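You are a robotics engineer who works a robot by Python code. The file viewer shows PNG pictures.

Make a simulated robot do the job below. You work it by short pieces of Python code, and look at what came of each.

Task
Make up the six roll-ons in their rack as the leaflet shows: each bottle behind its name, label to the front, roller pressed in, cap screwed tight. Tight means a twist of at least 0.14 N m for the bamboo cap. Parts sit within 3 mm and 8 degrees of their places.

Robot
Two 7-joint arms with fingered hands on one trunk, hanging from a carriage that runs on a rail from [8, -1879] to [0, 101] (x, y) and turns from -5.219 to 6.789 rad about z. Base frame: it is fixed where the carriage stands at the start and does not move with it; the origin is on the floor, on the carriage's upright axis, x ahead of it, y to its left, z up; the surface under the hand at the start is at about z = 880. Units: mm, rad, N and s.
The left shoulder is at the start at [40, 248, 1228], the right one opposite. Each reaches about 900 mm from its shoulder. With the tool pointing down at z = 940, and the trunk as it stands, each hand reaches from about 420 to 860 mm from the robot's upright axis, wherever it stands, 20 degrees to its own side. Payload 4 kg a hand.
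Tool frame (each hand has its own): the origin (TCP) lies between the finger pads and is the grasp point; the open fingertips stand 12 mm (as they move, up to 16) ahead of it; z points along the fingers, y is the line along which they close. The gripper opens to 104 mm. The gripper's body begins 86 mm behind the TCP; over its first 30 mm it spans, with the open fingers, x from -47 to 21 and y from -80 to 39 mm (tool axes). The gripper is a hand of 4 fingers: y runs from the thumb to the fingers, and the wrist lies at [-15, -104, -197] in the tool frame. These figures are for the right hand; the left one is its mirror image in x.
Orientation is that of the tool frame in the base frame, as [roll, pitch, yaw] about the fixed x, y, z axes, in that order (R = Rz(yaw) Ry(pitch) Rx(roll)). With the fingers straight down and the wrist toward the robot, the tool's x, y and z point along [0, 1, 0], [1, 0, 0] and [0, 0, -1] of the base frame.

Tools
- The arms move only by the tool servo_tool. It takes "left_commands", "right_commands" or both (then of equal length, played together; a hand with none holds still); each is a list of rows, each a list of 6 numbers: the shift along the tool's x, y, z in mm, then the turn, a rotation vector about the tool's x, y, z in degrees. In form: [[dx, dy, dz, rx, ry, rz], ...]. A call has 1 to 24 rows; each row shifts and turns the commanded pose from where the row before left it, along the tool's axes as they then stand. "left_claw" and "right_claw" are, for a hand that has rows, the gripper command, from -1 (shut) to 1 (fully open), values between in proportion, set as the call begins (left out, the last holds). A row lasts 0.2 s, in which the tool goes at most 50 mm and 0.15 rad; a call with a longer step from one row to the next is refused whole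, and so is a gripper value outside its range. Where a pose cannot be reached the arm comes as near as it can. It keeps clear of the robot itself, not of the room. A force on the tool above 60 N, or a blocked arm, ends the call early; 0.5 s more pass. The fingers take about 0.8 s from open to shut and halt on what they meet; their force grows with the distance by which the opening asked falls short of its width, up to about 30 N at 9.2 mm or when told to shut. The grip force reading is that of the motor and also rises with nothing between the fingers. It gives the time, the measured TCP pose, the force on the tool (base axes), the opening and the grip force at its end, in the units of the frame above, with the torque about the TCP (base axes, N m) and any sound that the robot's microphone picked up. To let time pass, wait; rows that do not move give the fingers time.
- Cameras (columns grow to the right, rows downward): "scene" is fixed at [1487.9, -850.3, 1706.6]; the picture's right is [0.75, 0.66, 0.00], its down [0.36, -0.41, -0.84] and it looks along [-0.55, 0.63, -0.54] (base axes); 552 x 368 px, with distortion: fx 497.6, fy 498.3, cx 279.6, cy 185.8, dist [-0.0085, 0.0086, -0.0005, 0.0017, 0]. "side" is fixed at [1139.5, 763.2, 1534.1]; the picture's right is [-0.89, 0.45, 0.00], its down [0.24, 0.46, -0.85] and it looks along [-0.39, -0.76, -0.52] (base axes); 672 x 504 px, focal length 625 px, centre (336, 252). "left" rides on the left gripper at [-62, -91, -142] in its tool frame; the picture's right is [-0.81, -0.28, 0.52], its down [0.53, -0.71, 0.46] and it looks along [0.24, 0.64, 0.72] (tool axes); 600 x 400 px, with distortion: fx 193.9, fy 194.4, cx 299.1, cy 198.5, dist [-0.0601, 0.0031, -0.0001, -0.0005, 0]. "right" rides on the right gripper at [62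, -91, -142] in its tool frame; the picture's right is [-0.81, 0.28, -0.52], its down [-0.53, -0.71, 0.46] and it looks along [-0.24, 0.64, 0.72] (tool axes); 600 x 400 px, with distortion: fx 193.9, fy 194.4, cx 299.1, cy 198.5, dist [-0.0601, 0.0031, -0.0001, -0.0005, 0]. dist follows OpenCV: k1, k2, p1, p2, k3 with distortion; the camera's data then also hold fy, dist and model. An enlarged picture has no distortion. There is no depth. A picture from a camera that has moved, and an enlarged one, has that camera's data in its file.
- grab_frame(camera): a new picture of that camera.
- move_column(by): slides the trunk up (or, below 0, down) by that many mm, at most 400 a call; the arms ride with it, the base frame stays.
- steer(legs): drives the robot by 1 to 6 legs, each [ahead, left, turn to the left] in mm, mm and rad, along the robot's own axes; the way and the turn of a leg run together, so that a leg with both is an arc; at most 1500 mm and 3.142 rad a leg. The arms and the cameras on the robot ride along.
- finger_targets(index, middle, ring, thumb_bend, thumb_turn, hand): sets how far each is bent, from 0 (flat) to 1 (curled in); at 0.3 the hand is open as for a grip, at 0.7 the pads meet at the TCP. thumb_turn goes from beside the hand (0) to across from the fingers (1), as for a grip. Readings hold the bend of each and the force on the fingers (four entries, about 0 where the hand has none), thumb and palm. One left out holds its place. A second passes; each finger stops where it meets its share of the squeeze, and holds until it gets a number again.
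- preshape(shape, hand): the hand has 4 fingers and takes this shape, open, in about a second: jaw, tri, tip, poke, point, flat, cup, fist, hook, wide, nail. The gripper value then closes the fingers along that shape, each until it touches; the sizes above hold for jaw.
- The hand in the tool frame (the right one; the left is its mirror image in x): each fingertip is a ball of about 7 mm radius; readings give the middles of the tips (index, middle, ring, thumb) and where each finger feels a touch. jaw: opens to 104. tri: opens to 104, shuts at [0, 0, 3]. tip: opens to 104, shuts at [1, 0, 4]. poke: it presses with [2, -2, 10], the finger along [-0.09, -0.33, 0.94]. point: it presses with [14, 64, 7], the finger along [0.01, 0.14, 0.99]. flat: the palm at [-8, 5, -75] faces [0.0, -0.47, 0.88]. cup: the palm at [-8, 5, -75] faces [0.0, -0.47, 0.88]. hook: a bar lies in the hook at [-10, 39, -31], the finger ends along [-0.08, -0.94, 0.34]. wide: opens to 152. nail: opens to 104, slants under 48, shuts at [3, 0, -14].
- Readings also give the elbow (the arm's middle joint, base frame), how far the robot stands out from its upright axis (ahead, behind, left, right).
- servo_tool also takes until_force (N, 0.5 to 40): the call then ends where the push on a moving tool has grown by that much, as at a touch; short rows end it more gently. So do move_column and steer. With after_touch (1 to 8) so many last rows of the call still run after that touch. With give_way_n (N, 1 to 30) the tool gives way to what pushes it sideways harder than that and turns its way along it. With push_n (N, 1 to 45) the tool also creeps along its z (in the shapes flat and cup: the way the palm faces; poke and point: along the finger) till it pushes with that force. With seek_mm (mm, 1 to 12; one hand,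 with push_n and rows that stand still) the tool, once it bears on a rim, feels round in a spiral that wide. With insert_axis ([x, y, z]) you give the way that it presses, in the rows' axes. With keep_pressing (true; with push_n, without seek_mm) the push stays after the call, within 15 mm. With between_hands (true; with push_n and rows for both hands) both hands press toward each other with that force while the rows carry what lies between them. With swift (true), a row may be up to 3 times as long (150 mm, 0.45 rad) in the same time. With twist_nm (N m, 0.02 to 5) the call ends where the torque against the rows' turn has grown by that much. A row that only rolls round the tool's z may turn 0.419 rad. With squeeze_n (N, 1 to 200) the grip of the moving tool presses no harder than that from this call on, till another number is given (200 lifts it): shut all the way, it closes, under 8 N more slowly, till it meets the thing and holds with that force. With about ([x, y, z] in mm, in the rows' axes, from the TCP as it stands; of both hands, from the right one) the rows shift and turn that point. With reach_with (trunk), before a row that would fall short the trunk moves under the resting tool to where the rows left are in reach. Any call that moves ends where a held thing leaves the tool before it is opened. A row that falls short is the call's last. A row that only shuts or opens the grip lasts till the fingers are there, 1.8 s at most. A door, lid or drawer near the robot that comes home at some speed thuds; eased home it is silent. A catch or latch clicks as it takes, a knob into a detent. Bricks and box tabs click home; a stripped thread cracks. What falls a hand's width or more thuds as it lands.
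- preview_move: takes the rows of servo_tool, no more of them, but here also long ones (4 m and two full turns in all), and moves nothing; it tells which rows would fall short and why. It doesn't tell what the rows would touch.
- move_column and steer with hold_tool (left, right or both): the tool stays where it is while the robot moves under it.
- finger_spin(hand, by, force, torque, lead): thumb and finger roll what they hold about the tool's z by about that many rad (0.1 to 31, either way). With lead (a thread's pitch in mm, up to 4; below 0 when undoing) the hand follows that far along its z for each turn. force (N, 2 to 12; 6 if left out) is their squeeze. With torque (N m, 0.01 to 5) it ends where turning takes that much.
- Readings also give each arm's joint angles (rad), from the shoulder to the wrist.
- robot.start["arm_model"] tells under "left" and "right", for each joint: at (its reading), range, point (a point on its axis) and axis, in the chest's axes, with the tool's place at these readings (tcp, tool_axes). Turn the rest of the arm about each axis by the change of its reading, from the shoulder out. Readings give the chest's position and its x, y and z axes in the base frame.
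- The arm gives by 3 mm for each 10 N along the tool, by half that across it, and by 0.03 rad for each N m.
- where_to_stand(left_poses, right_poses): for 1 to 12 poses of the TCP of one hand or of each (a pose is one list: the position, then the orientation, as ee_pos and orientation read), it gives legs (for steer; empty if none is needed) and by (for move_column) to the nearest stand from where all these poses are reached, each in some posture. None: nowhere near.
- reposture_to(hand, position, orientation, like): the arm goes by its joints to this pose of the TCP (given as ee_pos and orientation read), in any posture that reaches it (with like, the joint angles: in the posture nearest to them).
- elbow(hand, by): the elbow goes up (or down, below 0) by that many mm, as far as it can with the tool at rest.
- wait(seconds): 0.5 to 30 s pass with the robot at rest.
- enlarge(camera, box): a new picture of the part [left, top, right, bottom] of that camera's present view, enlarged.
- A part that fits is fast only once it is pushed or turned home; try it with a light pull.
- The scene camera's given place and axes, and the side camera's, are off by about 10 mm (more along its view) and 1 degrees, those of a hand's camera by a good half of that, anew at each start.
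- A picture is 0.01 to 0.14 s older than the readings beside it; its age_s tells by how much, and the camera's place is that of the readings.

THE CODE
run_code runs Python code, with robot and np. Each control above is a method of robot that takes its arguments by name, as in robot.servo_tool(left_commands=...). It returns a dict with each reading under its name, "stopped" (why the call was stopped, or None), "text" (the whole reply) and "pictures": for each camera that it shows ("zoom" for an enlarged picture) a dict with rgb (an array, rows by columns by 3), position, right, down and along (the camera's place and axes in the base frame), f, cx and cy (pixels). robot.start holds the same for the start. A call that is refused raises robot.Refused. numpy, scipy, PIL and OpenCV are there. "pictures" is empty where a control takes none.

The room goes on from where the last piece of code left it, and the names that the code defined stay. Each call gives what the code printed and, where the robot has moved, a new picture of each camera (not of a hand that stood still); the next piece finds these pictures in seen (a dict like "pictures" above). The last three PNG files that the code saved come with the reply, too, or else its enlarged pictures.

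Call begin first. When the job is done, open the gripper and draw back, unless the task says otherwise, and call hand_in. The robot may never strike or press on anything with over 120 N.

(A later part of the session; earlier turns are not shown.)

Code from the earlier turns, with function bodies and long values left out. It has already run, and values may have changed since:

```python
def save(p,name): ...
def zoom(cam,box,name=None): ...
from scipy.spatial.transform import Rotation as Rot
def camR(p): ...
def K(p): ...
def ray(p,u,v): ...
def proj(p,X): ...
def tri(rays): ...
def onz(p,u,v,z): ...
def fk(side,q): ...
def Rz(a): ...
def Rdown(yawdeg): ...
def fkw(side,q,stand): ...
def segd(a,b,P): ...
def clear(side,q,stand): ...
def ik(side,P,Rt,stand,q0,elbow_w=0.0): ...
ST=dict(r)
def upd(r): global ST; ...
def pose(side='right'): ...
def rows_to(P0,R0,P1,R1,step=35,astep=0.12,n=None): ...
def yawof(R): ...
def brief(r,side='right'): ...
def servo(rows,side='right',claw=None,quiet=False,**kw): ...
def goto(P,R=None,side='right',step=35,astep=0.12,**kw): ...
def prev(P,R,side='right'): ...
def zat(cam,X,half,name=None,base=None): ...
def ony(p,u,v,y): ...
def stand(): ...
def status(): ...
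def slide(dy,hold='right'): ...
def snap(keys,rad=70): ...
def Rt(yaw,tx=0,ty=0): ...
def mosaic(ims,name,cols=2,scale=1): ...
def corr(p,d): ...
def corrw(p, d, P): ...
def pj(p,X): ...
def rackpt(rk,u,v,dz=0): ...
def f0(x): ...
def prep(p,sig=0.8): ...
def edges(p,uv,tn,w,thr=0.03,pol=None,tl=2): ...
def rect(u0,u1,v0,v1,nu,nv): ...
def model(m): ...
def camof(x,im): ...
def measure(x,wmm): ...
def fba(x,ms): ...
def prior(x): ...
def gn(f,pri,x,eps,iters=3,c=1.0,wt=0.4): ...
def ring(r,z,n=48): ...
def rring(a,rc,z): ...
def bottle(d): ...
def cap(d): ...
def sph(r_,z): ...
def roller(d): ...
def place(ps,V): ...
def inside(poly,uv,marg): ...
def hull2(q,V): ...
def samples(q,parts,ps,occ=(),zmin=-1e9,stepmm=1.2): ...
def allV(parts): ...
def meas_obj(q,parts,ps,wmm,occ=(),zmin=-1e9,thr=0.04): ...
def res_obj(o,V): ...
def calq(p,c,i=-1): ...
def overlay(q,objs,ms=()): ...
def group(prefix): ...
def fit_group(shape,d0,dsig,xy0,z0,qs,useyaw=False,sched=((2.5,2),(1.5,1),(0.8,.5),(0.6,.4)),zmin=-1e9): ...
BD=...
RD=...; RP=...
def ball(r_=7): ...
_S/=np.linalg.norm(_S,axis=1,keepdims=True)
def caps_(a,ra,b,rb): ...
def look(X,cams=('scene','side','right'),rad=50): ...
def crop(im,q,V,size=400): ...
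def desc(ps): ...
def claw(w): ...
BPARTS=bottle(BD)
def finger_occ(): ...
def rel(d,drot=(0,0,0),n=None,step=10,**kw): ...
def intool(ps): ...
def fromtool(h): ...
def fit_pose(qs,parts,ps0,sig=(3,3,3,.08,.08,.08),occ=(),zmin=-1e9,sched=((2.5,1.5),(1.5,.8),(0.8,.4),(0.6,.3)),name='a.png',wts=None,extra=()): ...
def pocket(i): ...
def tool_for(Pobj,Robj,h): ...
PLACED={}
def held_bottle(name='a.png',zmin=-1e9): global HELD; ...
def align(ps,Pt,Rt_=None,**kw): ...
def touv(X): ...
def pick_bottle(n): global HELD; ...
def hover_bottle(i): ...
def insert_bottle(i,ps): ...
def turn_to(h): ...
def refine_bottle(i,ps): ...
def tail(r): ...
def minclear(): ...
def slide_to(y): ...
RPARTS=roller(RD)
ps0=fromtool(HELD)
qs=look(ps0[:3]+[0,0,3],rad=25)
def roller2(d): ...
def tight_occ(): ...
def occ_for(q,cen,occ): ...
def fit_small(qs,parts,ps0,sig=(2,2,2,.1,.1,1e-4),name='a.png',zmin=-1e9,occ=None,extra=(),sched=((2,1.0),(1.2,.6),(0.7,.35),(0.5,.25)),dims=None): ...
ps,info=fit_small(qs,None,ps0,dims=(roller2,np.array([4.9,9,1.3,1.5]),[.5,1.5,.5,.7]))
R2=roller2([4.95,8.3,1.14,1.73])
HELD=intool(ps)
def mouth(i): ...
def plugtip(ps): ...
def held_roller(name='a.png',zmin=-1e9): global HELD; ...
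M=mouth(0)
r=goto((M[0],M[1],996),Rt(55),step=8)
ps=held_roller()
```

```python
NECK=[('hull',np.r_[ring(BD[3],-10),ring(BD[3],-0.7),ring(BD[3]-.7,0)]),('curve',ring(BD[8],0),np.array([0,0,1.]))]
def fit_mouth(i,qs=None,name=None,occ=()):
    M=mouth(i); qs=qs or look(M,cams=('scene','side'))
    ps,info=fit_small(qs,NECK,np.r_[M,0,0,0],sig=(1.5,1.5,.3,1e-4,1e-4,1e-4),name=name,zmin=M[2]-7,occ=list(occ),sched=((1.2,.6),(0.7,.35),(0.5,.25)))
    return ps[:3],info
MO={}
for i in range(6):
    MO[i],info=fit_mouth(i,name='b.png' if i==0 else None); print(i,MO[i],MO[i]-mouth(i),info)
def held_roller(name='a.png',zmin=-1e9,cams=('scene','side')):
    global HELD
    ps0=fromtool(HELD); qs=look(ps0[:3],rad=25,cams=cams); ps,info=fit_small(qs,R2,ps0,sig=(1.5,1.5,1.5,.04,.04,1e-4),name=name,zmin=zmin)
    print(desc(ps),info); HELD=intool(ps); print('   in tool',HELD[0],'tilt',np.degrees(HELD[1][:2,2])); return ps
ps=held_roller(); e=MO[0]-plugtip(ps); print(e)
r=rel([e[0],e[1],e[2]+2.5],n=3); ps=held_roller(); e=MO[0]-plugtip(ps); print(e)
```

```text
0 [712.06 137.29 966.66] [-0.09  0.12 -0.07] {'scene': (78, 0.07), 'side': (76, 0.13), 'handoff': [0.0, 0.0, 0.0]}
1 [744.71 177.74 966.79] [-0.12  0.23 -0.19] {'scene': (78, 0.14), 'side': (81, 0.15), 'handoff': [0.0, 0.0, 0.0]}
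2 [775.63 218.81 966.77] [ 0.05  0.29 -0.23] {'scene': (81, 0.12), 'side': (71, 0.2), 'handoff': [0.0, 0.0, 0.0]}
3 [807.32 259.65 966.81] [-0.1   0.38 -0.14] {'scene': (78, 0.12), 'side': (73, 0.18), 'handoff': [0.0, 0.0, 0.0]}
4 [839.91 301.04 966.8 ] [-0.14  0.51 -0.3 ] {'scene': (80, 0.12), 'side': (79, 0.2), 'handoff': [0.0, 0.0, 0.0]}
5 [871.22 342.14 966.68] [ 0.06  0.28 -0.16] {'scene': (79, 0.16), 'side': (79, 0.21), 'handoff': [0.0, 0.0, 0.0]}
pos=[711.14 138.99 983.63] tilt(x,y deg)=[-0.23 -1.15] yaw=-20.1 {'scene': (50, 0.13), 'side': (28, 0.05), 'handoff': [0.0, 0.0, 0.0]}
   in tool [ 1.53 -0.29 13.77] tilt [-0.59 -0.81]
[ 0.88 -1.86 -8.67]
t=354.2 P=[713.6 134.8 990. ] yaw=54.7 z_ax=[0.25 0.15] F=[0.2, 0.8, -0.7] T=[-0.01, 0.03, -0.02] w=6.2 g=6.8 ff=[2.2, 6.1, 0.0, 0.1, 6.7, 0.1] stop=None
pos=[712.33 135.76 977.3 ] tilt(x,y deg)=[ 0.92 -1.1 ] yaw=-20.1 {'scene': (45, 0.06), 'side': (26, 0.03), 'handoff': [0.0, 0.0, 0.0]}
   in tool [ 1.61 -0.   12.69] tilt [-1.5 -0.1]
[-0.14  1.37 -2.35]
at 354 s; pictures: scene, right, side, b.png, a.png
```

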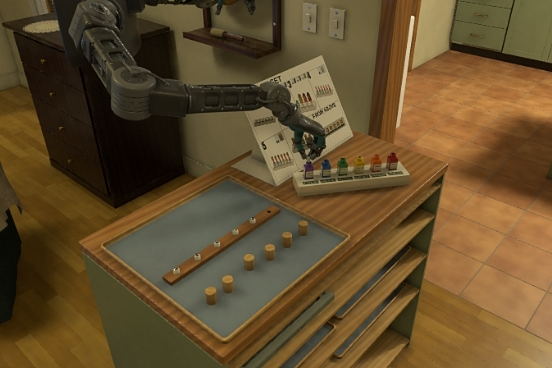

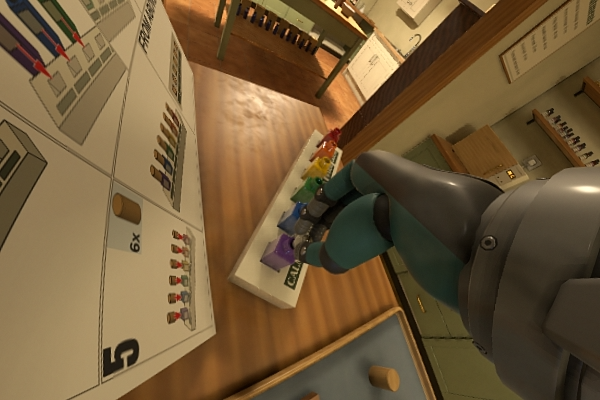

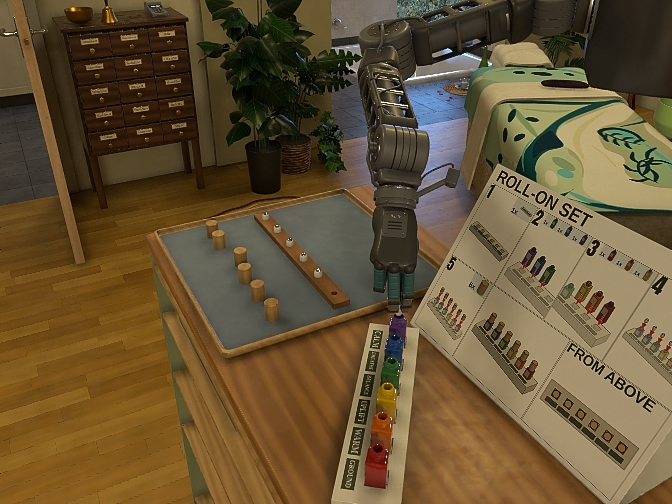

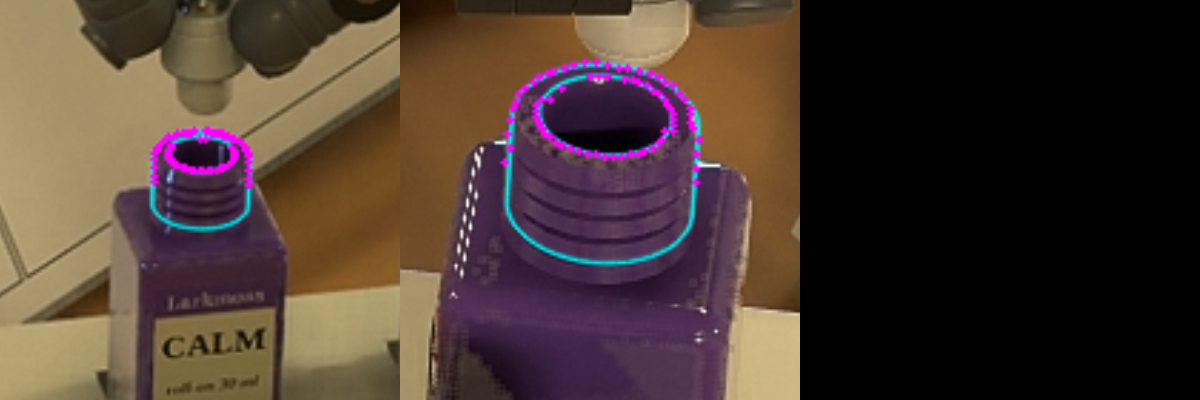

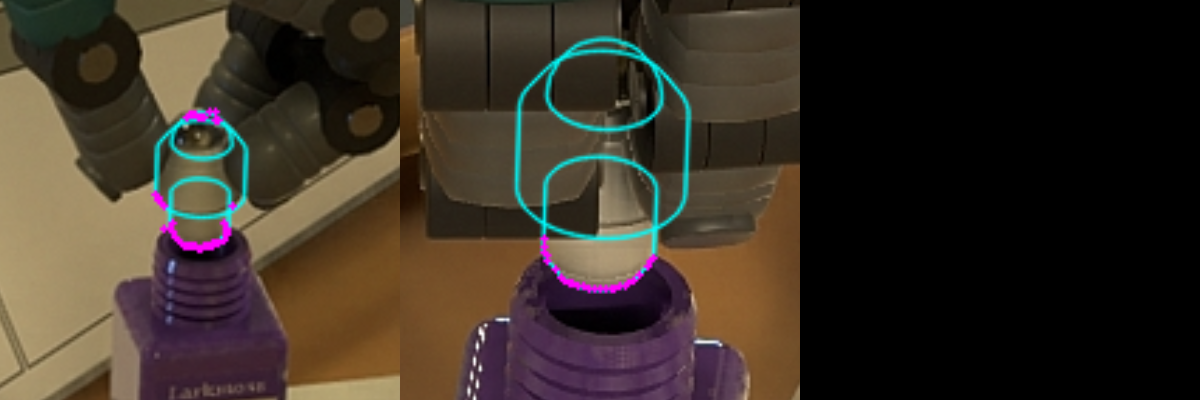

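```python
r=rel([e[0]*.7,e[1]*.7,0],n=1); ps=held_roller(); e=MO[0]-plugtip(ps); print(e)
assert np.linalg.norm(e[:2])<1.2
r=rel([0,0,-12],n=16,until_force=2.5); tail(r); print(r['right_fingertips'])
ps=held_roller(zmin=968); print('collar over mouth',ps[:3]-MO[0])
```

```text
t=354.4 P=[713.6 134.9 989.7] yaw=54.7 z_ax=[0.25 0.15] F=[-0.9, 0.2, 0.0] T=[-0.03, 0.01, 0.02] w=6.2 g=6.8 ff=[2.2, 6.0, 0.1, 0.1, 6.8, 0.1] stop=None
pos=[712.58 136.4  976.24] tilt(x,y deg)=[ 0.84 -0.87] yaw=-20.1 {'scene': (47, 0.07), 'side': (27, 0.04), 'handoff': [0.0, 0.0, 0.0]}
   in tool [ 1.73  0.58 13.46] tilt [-1.3   0.04]
[-0.4   0.77 -1.29]
t=357.8 P=[712.6 135.1 980.7] yaw=54.7 z_ax=[0.25 0.15] F=[0.2, 0.9, 0.4] T=[-0.03, 0.01, 0.02] w=6.2 g=7.2 ff=[2.1, 6.7, 0.0, 0.1, 7.2, 0.0] stop=None
>> 
[[8.8, 6.3, 4.5], [-8.6, 8.0, 4.2], [-24.4, -4.3, -64.9], [-0.2, -13.9, 2.8]]
pos=[712.03 136.3  966.35] tilt(x,y deg)=[ 1.05 -1.02] yaw=-20.1 {'scene': (11, 0.59), 'handoff': [0.0, 0.0, 0.0]}
   in tool [ 1.19  0.59 14.35] tilt [-1.56  0.04]
collar over mouth [-0.03 -0.99 -0.31]
at 358 s; pictures: scene, right, side, a.png
```

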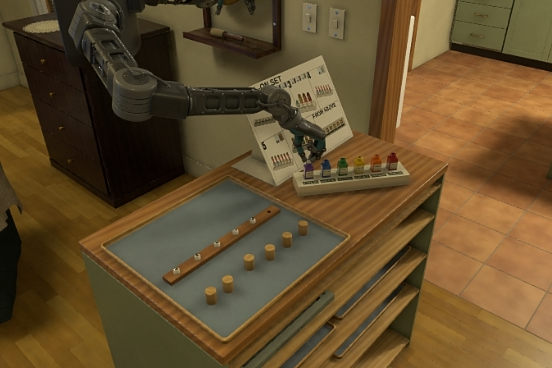

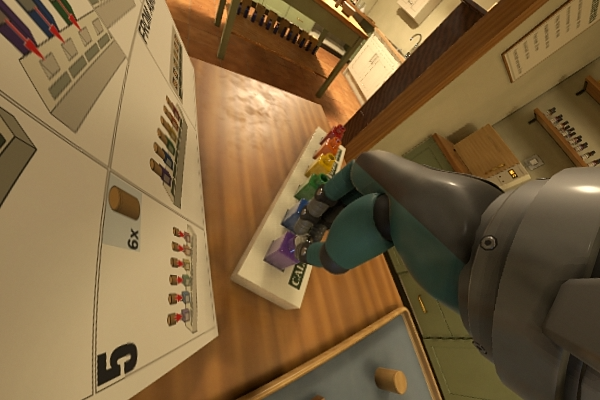

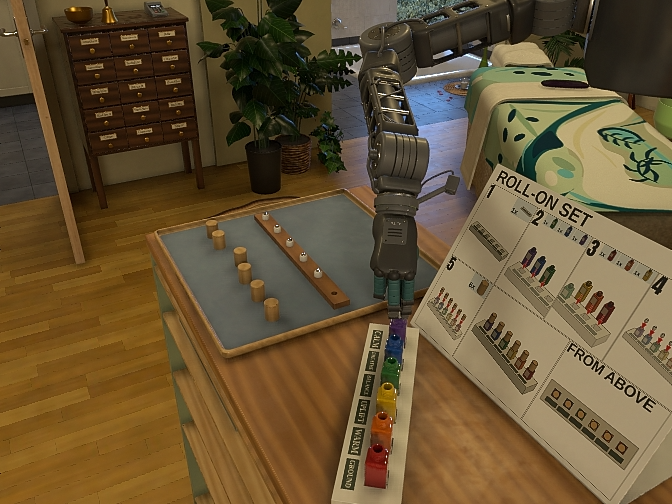

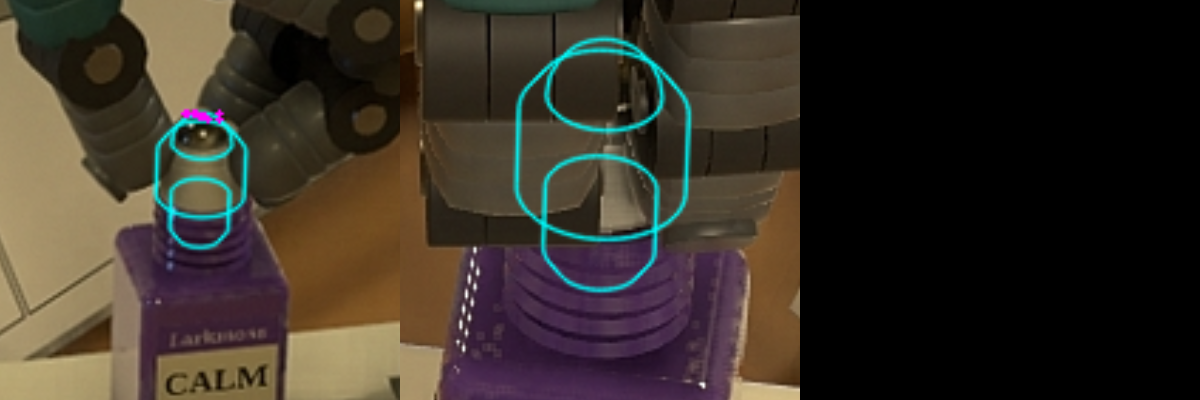

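```python
def closeup(X,name,half=22,cams=('scene','side','right'),ret=False):
    qs=look(np.array(X,float),rad=20,cams=cams); V=np.array(X)+_S*half*0.8
    ims=[crop(overlay(q,[]),q,V) for q in qs.values()]
    if name: mosaic(ims,name,cols=3)
    return ims
i1=closeup(MO[0]+[0,0,2],None,16)
for k in range(4):
    r=servo([[0,0,0.7,0,0,0],[0]*6,[0]*6,[0]*6],quiet=True); print(r['right_ee_pos'],r.get('right_mean force'),r['right_finger forces'],r['right_gripper_width']); tail(r)
    if r['right_mean force'][2]>4: break
i2=closeup(MO[0]+[0,0,2],None,16); mosaic(i1+i2,'a.png',cols=3)
```

```text
[712.8, 135.3, 980.3] [-0.25, 0.13, 1.44] [2.2, 7.1, 0.0, 0.1, 7.8, 0.0] 6.2
>> 
[712.3, 136.6, 979.3] [-0.13, -0.01, 2.35] [2.3, 7.1, 0.1, 0.0, 8.2, 0.0] 6.2
>> 
[712.6, 136.9, 979.0] [-0.22, 0.19, 3.59] [2.3, 7.3, 0.1, 0.1, 8.7, 0.0] 6.1
>> heard: snap
[712.3, 136.8, 979.0] [-0.02, 0.39, 3.86] [2.4, 7.7, 0.0, 0.1, 8.5, 0.0] 6.1
>>
at 361 s; pictures: scene, side, a.png
```

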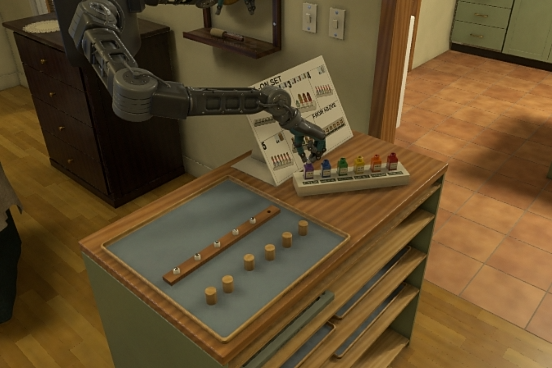

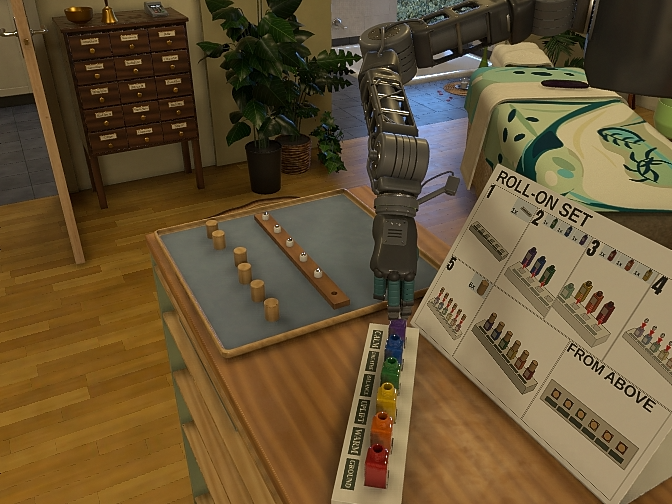

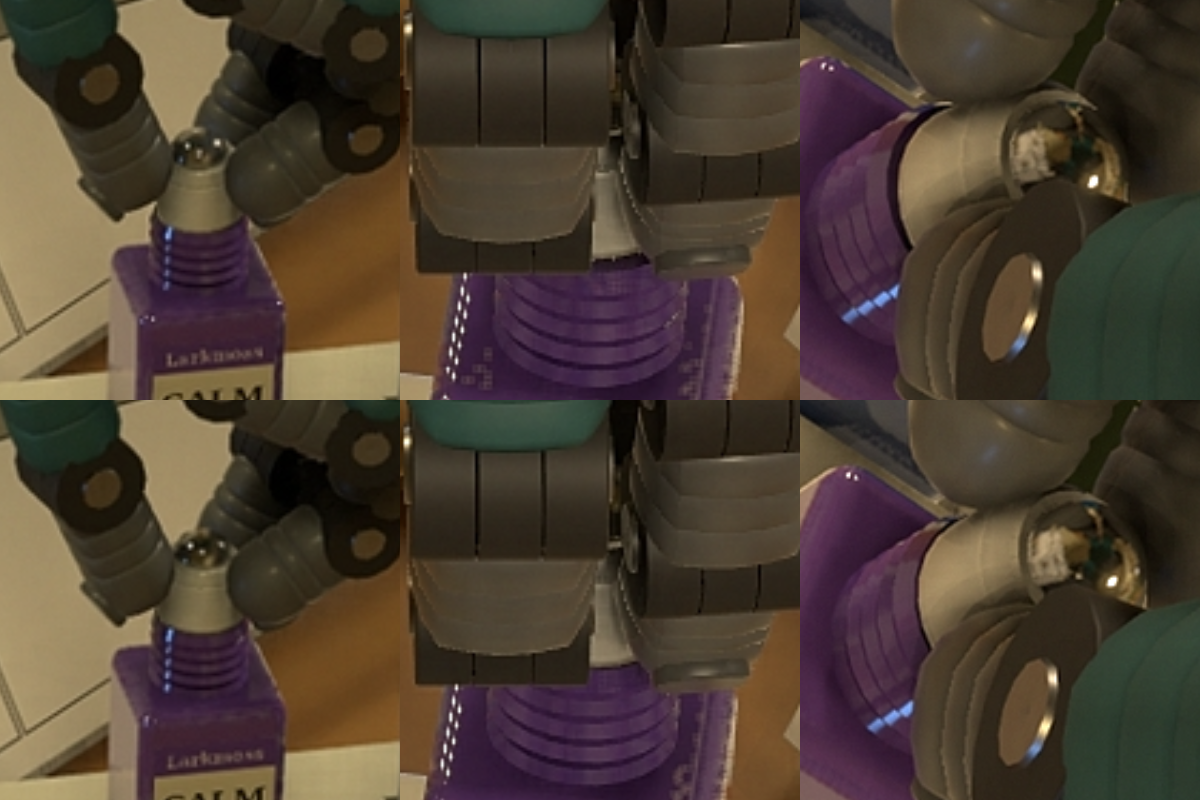

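```python
r=rel([0,0,7],n=7); tail(r)
qs=look(pocket(0)+[0,0,30],cams=('scene','right')); pb,info=fit_pose(qs,[BPARTS[0],BPARTS[2]],PLACED[0]+[0,0,3,0,0,0],sig=(1,1,4,.02,.02,.05),occ=finger_occ(),zmin=920,name='b.png',sched=((4,2),(2.5,1.5),(1.5,.8),(0.8,.4))); print(desc(pb),info,'rise',pb[2]-PLACED[0][2])
r=rel([0,0,-9],n=12,until_force=4); tail(r)
r=servo([[0]*6]*2,claw=claw(24)); tail(r)
r=rel([0,0,15],step=4); r=rel([0,0,30],step=15)
def check_roller(i,name='a.png'):
    qs=look(MO[i]+[0,0,5],rad=22); m_,inf0=fit_mouth_top(i,qs)
    ps,info=fit_small(qs,RPARTS,np.r_[m_,0,0,0],sig=(1,1,1.5,.05,.05,1e-4),name=name,occ=[]); print('roller',i,desc(ps),'rel. mouth',ps[:3]-m_,info); return ps
def fit_mouth_top(i,qs):
    pb,info=fit_pose(qs,[BPARTS[0],BPARTS[2]],PLACED[i],sig=(1,1,.3,.004,.004,.05),occ=finger_occ(),zmin=920,name=None); PLACED[i]=pb
    return place(pb,np.array([[0,0,BD[4]-0.15]]))[0],info
ps=check_roller(0)
```

```text
t=363.1 P=[712.3 136.8 983.3] yaw=54.7 z_ax=[0.26 0.28] F=[-0.2, 0.7, -1.3] T=[-0.03, -0.01, -0.03] w=6.1 g=6.9 ff=[2.0, 6.6, 0.1, 0.0, 7.1, 0.1] stop=None
>> 
pos=[711.54 136.89 896.39] tilt(x,y deg)=[ 0.27 -0.11] yaw=-36.6 {'scene': (124, 0.07), 'right': (35, 0.31), 'handoff': [0.0, 0.5, 0.1]} rise 2.831510206911503
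t=366.0 P=[713.9 137.  980.3] yaw=54.7 z_ax=[0.26 0.28] F=[0.2, 0.5, 1.8] T=[-0.01, -0.01, 0.02] w=7.2 g=7.0 ff=[2.3, 6.3, 0.1, 0.0, 6.8, 0.0] stop=stopped in row 12 (right hand): the force on the tool changed by as much as was asked; the commanded pose now lies on the row's line, as far along as the tool got
>> stopped in row 12 (right hand): the force on the tool changed by as much as was asked; the commanded pose now lies on the row's line, as far along as the tool got
t=367.1 P=[714.  135.8 978.4] yaw=54.7 z_ax=[0.26 0.28] F=[-0.5, -0.7, -0.5] T=[0.01, -0.01, -0.02] w=24.6 g=0.0 ff=[0.0, 0.0, 0.0, 0.1, 0.1, 0.1] stop=None
>> 
t=368.3 P=[713.5 136.8 994.7] yaw=54.7 z_ax=[0.26 0.28] F=[0.0, -0.2, 0.8] T=[0.0, 0.01, -0.04] w=24.9 g=0.2 ff=[0.1, 0.0, 0.0, 0.0, 0.0, 0.0] stop=None
t=369.0 P=[ 713.7  136.4 1022.8] yaw=54.7 z_ax=[0.26 0.28] F=[0.3, -0.7, -0.1] T=[-0.02, 0.01, 0.01] w=24.9 g=0.0 ff=[0.1, 0.0, 0.0, 0.0, 0.1, 0.1] stop=None
roller 0 pos=[711.97 137.36 967.05] tilt(x,y deg)=[0.55 0.83] yaw=-0.0 rel. mouth [-0.06 -0.04  0.26] {'scene': (43, 0.13), 'side': (52, 0.09), 'right': (44, 0.07), 'handoff': [0.4, -1.2, 0.1]}
at 369 s; pictures: scene, right, side, b.png, a.png
```

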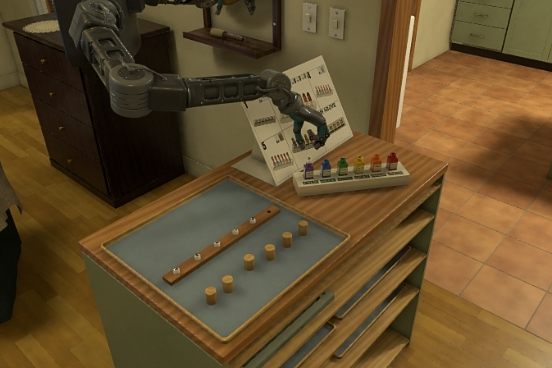

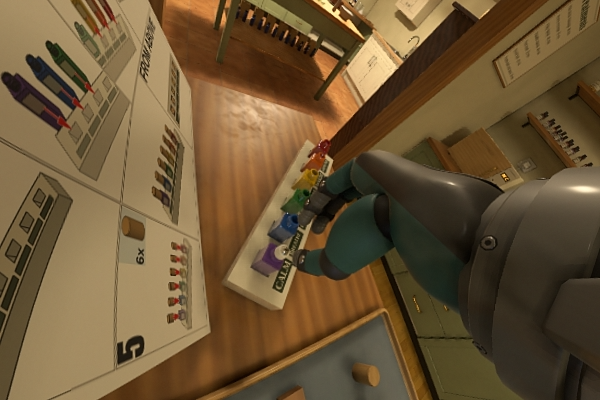

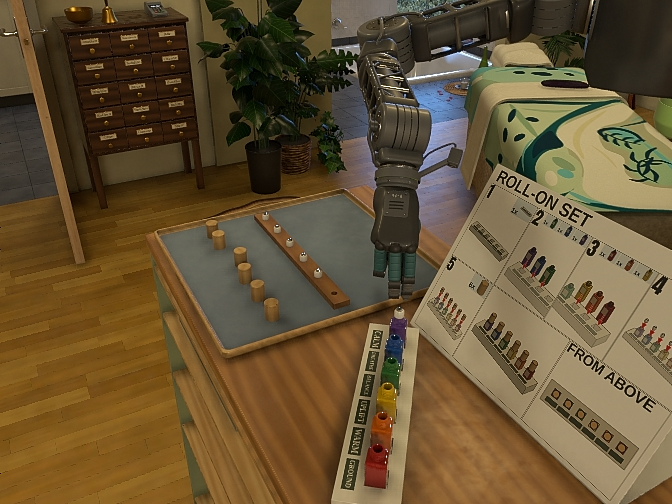

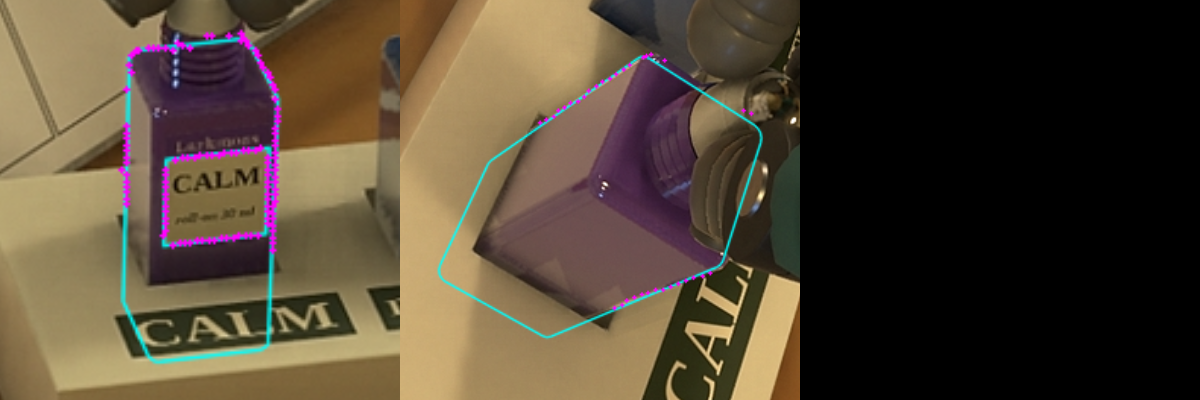

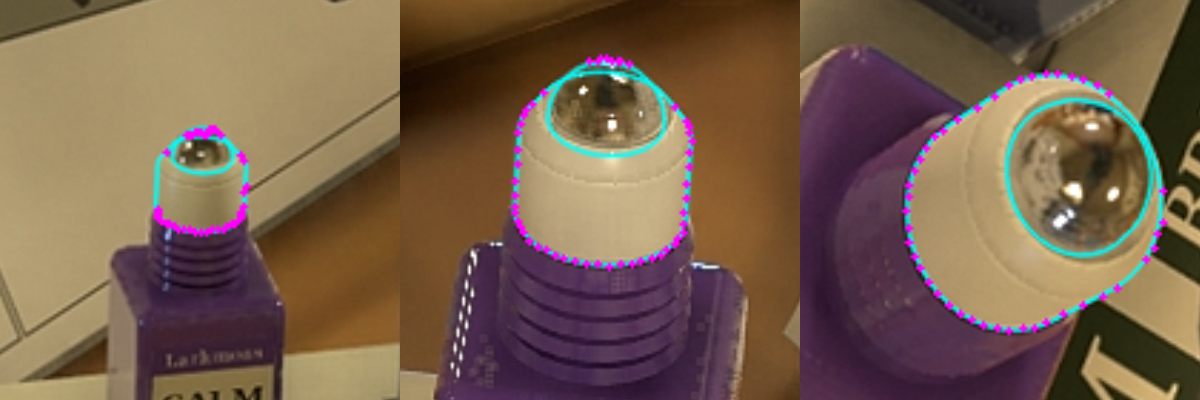

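```python
def heard(r):
    return [l for l in r['text'].split('\n') if 'heard' in l]
def pick_roller(k,yaw=75):
    global HELD
    b=RP[k]
    r=goto((b[0],b[1],965),Rt(yaw),claw=claw(27),quiet=True); status()
    r=goto((b[0],b[1],932),Rt(yaw),step=10); assert 23<r['right_gripper_width']<31
    def off():
        qs=look(b[:3]+[0,0,8],cams=('right',),rad=30)
        ps,info=fit_pose(qs,RPARTS,b,sig=(2,2,.05,1e-4,1e-4,1e-4),occ=finger_occ(),name=None); P,R=pose(); d=ps[:3]-P-R[:,1]*0.6; print('offset',d,info); assert np.abs(d[:2]).max()<4.5; return d
    d=off(); r=rel([d[0],d[1],0],n=2,quiet=True); r=rel([0,0,915.5-pose()[0][2]],n=6,until_force=2); assert not r['stopped']
    d=off()
    if np.linalg.norm(d[:2])>0.9: r=rel([d[0]*.7,d[1]*.7,0],n=1,quiet=True)
    r=rel([0,0,-10],n=13,until_force=1.5); assert r['stopped'] and r['right_ee_pos'][2]<912
    r=rel([0,0,0.6],n=1,quiet=True)
    r=servo([[0]*6]*3,claw=-1,squeeze_n=7,quiet=True); r=upd(robot.wait(seconds=1.2)); brief(r); print(r['right_fingertips'])
    assert r['right_grasp_force']>4
    HELD=(np.array([0.3,0,13.]),intool(b)[1])
    r=rel([0,0,14],n=7,quiet=True); r=rel([0,0,30],n=4)
    ps=held_roller(name='c.png',cams=('scene','side','right'))
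    r=rel([0,0,1018-pose()[0][2]],step=20,quiet=True)
    return ps
def hover_roller(i,yaw=55):
    M=MO[i]; r=goto((M[0],M[1],1018),Rt(yaw)); status(); assert minclear()>120 and not r['stopped']
    r=goto((M[0],M[1],996),Rt(yaw),step=8,quiet=True)
    ps=held_roller(); e=M-plugtip(ps); print('err',e); assert np.abs(e[:2]).max()<6
    r=rel([e[0]*.85,e[1]*.85,e[2]+3],n=3,quiet=True)
    for k in range(4):
        ps=held_roller(); e=M-plugtip(ps); print('err',e)
        if np.linalg.norm(e[:2])<0.85: break
        r=rel([e[0]*.7,e[1]*.7,0],n=1,quiet=True)
    return ps,e
def seat_roller(i,e):
    assert np.linalg.norm(e[:2])<1.3
    z0=pose()[0][2]; snd=[]
    r=rel([0,0,e[2]-8.3],n=14,until_force=2.5); snd+=heard(r); assert z0-r['right_ee_pos'][2]>-e[2]+4.5
    for k in range(9):
        r=servo([[0,0,0.7,0,0,0],[0]*6,[0]*6,[0]*6],quiet=True); snd+=heard(r); print(r['right_ee_pos'],r.get('right_mean force'),r['right_finger forces'],heard(r))
        if snd or r['right_mean force'][2]>6.5: break
    print('sounds',snd); return snd
def finish_roller(i):
    r=rel([0,0,7.5],n=7,quiet=True)
    qs=look(pocket(i)+[0,0,30],cams=('scene',)); pb,info=fit_pose(qs,[BPARTS[0],BPARTS[2]],PLACED[i]+[0,0,2,0,0,0],sig=(.3,.3,4,.01,.01,.03),occ=finger_occ(),zmin=920,name='b.png',sched=((4,2),(2.5,1.5),(1.5,.8),(0.8,.4))); print('pull test: rise',pb[2]-PLACED[i][2],info)
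    r=rel([0,0,-10],n=13,until_force=4)
    r=servo([[0]*6]*2,claw=claw(24),quiet=True)
    r=rel([0,0,15],step=4,quiet=True); r=rel([0,0,30],step=15,quiet=True)
    return check_roller(i)
r=goto((735,30,1020),Rt(60)); 
ps=pick_roller(4)
r=goto((740,40,1018),Rt(58))
ps,e=hover_roller(1)
```

```text
t=370.3 P=[ 733.4   30.9 1020.5] yaw=60.2 z_ax=[-0.27 -0.01] F=[0.6, 0.0, 0.3] T=[0.02, -0.03, -0.01] w=24.9 g=0.1 ff=[0.0, 0.0, 0.0, 0.0, 0.1, 0.0] stop=None
stand [ -18.2     0.75 1331.2 ] q [0.709, 1.548, -1.155, 1.459, 2.231, -0.688, -1.063] elbow [446.5, -389.4, 1311.9] {'upper': 417, 'fore': 351, 'hand': 215, 'cam': 278} Lelbow [-133.2, 507.9, 1262.3]
t=372.8 P=[ 725.3 -114.6  932.1] yaw=75.0 z_ax=[0.02 0.09] F=[0.0, -0.2, 0.9] T=[-0.01, 0.02, 0.03] w=26.8 g=0.0 ff=[0.0, 0.1, 0.1, 0.0, 0.0, 0.1] stop=None
offset [ -0.59   1.13 -33.92] {'right': (36, 0.05), 'handoff': [-0.0, 0.0, 0.0]}
t=375.2 P=[ 723.1 -113.4  915. ] yaw=75.0 z_ax=[0.02 0.09] F=[-0.1, -0.5, 0.6] T=[0.02, 0.01, -0.01] w=26.8 g=0.1 ff=[0.1, 0.0, 0.0, 0.0, 0.0, 0.0] stop=None
offset [  1.64  -0.48 -16.82] {'right': (29, 0.1), 'handoff': [-0.0, 0.0, 0.0]}
t=378.4 P=[ 726.9 -113.1  908.7] yaw=75.0 z_ax=[-0.01 -0.03] F=[-0.4, -0.5, -0.3] T=[-0.02, 0.04, -0.02] w=27.3 g=0.0 ff=[0.1, 0.0, 0.1, 0.1, 0.1, 0.0] stop=stopped in row 10 (right hand): the force on the tool changed by as much as was asked; the commanded pose now lies on the row's line, as far along as the tool got
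t=381.7 P=[ 726.1 -112.6  910.2] yaw=75.0 z_ax=[0.02 0.09] F=[0.3, -0.3, 0.1] T=[0.0, 0.02, 0.02] w=5.0 g=6.6 ff=[3.4, 4.4, 0.1, 0.0, 7.0, 0.1] stop=None
[[9.4, 4.2, 3.6], [-9.0, 7.4, 3.9], [-25.8, -4.0, -66.1], [-1.2, -14.6, 3.1]]
t=384.7 P=[ 725.1 -113.4  953.4] yaw=75.0 z_ax=[-0.01 -0.03] F=[0.6, -0.5, 0.3] T=[-0.01, -0.02, 0.01] w=5.0 g=7.0 ff=[3.4, 4.5, 0.0, 0.0, 6.9, 0.1] stop=None
pos=[ 724.98 -114.73  940.66] tilt(x,y deg)=[-0.96  0.13] yaw=0.0 {'scene': (42, 0.06), 'side': (28, 0.05), 'right': (15, 0.25), 'handoff': [-1.2, 0.2, -0.6]}
   in tool [-0.23 -1.31 12.74] tilt [ 0.96 -0.15]
t=387.4 P=[ 739.5   39.8 1017.8] yaw=58.1 z_ax=[-0.33 -0.1 ] F=[-0.5, 0.4, -0.8] T=[0.0, 0.01, 0.02] w=4.9 g=6.5 ff=[4.1, 4.3, 0.1, 0.0, 6.7, 0.0] stop=None
t=388.6 P=[ 746.4  176.8 1017.5] yaw=54.9 z_ax=[ 0.29 -0.09] F=[0.1, -0.2, -0.5] T=[0.04, 0.06, -0.02] w=4.3 g=7.2 ff=[4.3, 4.7, 0.0, 0.1, 6.7, 0.0] stop=None
stand [ -19.2     0.75 1334.4 ] q [1.03, 0.902, -1.065, 1.314, 1.143, -0.909, 0.154] elbow [505.2, -211.9, 1229.1] {'upper': 294, 'fore': 178, 'hand': 155, 'cam': 135} Lelbow [-132.7, 507.6, 1265.6]
pos=[742.78 176.61 983.95] tilt(x,y deg)=[-1.09  1.41] yaw=-20.0 {'scene': (50, 0.17), 'side': (25, 0.12), 'handoff': [0.0, 0.0, 0.0]}
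   in tool [-0.43 -0.66 12.34] tilt [1.7  0.56]
err [ 1.77  1.33 -8.87]
pos=[744.31 178.6  978.2 ] tilt(x,y deg)=[-1.68  2.36] yaw=-20.0 {'scene': (46, 0.13), 'side': (26, 0.15), 'handoff': [0.0, 0.0, 0.0]}
   in tool [ 0.96  0.17 12.5 ] tilt [2.73 1.  ]
err [ 0.16 -0.52 -3.12]
at 391 s; pictures: scene, right, side, c.png, a.png
```

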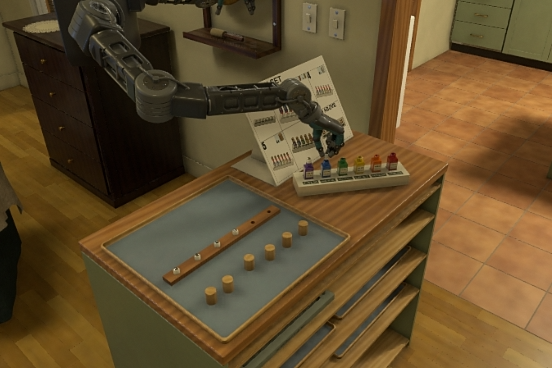

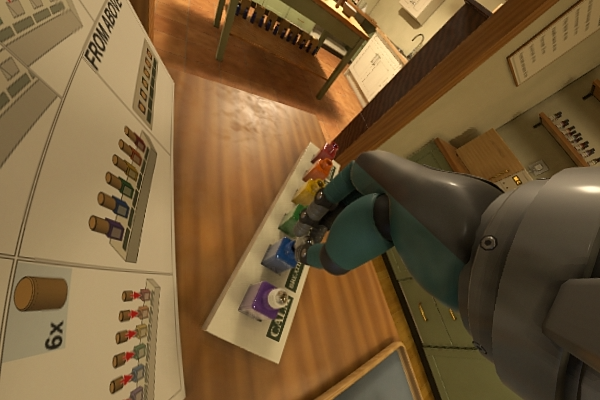

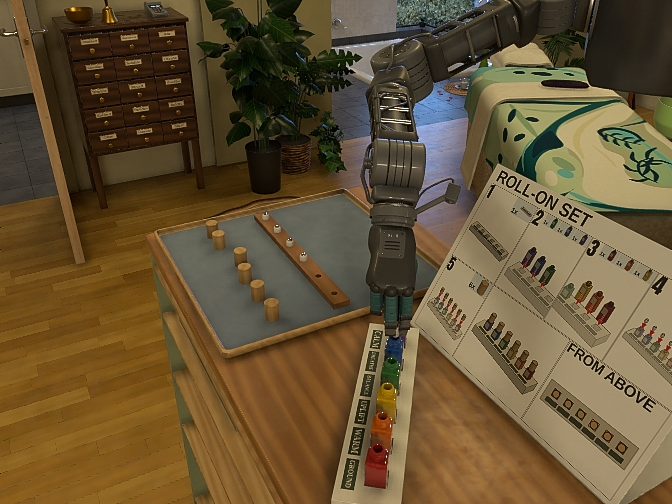

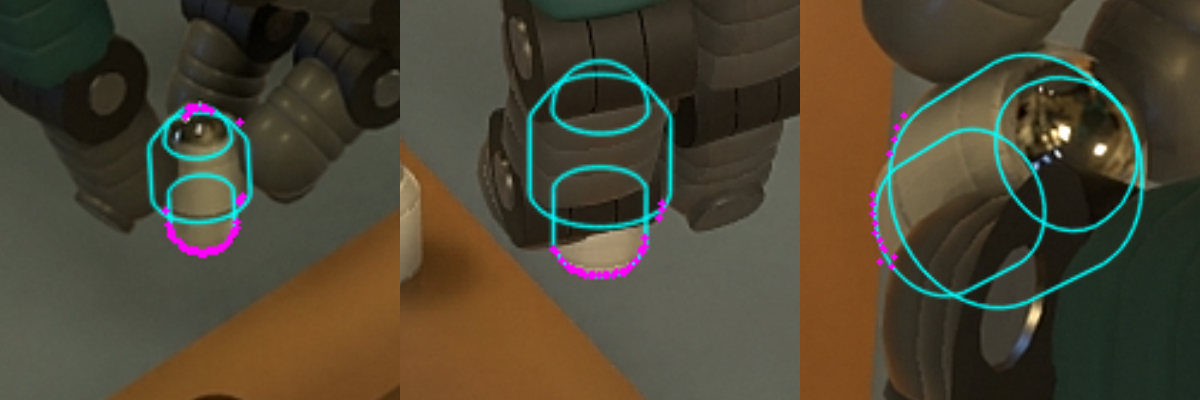

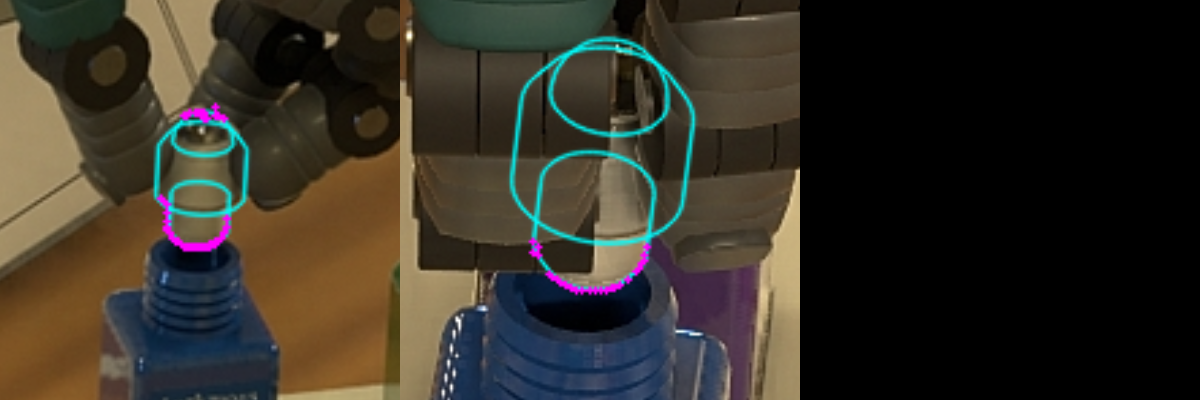

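```python
snd=seat_roller(1,e)
if snd: ps=finish_roller(1)
else: closeup(MO[1]+[0,0,2],'a.png',16)
```

```text
t=393.6 P=[745.5 178.9 978.8] yaw=55.0 z_ax=[0.02 0.03] F=[-0.1, -0.3, 0.5] T=[0.0, -0.01, 0.01] w=4.8 g=6.5 ff=[4.9, 4.8, 0.0, 0.1, 7.4, 0.1] stop=None
[745.1, 179.6, 979.0] [0.34, 0.46, 0.2] [4.9, 4.8, 0.0, 0.0, 7.6, 0.0] []
[745.2, 179.6, 979.0] [0.08, -0.18, -0.03] [5.0, 4.8, 0.0, 0.0, 7.6, 0.0] []
[746.1, 180.7, 976.9] [-0.03, -0.86, 1.39] [4.8, 5.2, 0.0, 0.0, 8.0, 0.0] []
[746.4, 180.5, 976.8] [-0.47, -0.25, 2.15] [4.9, 5.1, 0.0, 0.0, 8.2, 0.0] []
[745.6, 180.3, 978.6] [-0.46, -1.6, 3.94] [3.9, 4.5, 0.0, 0.0, 8.3, 0.0] ['heard: snap']
sounds ['heard: snap']
pull test: rise 5.01444331246023 {'scene': (137, 0.08), 'handoff': [0.0, 0.0, 0.0]}
t=402.4 P=[745.9 181.  978.3] yaw=55.0 z_ax=[0.02 0.03] F=[-0.9, 0.2, -0.5] T=[-0.01, -0.01, -0.01] w=4.2 g=7.0 ff=[4.0, 4.4, 0.0, 0.0, 7.0, 0.0] stop=stopped in row 11 (right hand): the force on the tool changed by as much as was asked; the commanded pose now lies on the row's line, as far along as the tool got
roller 1 pos=[743.7  177.87 967.08] tilt(x,y deg)=[0.32 0.42] yaw=-0.0 rel. mouth [-0.21  0.17  0.25] {'scene': (58, 0.12), 'side': (49, 0.09), 'right': (43, 0.09), 'handoff': [-0.4, -0.5, -0.2]}
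at 406 s; pictures: scene, right, side, b.png, a.png
```

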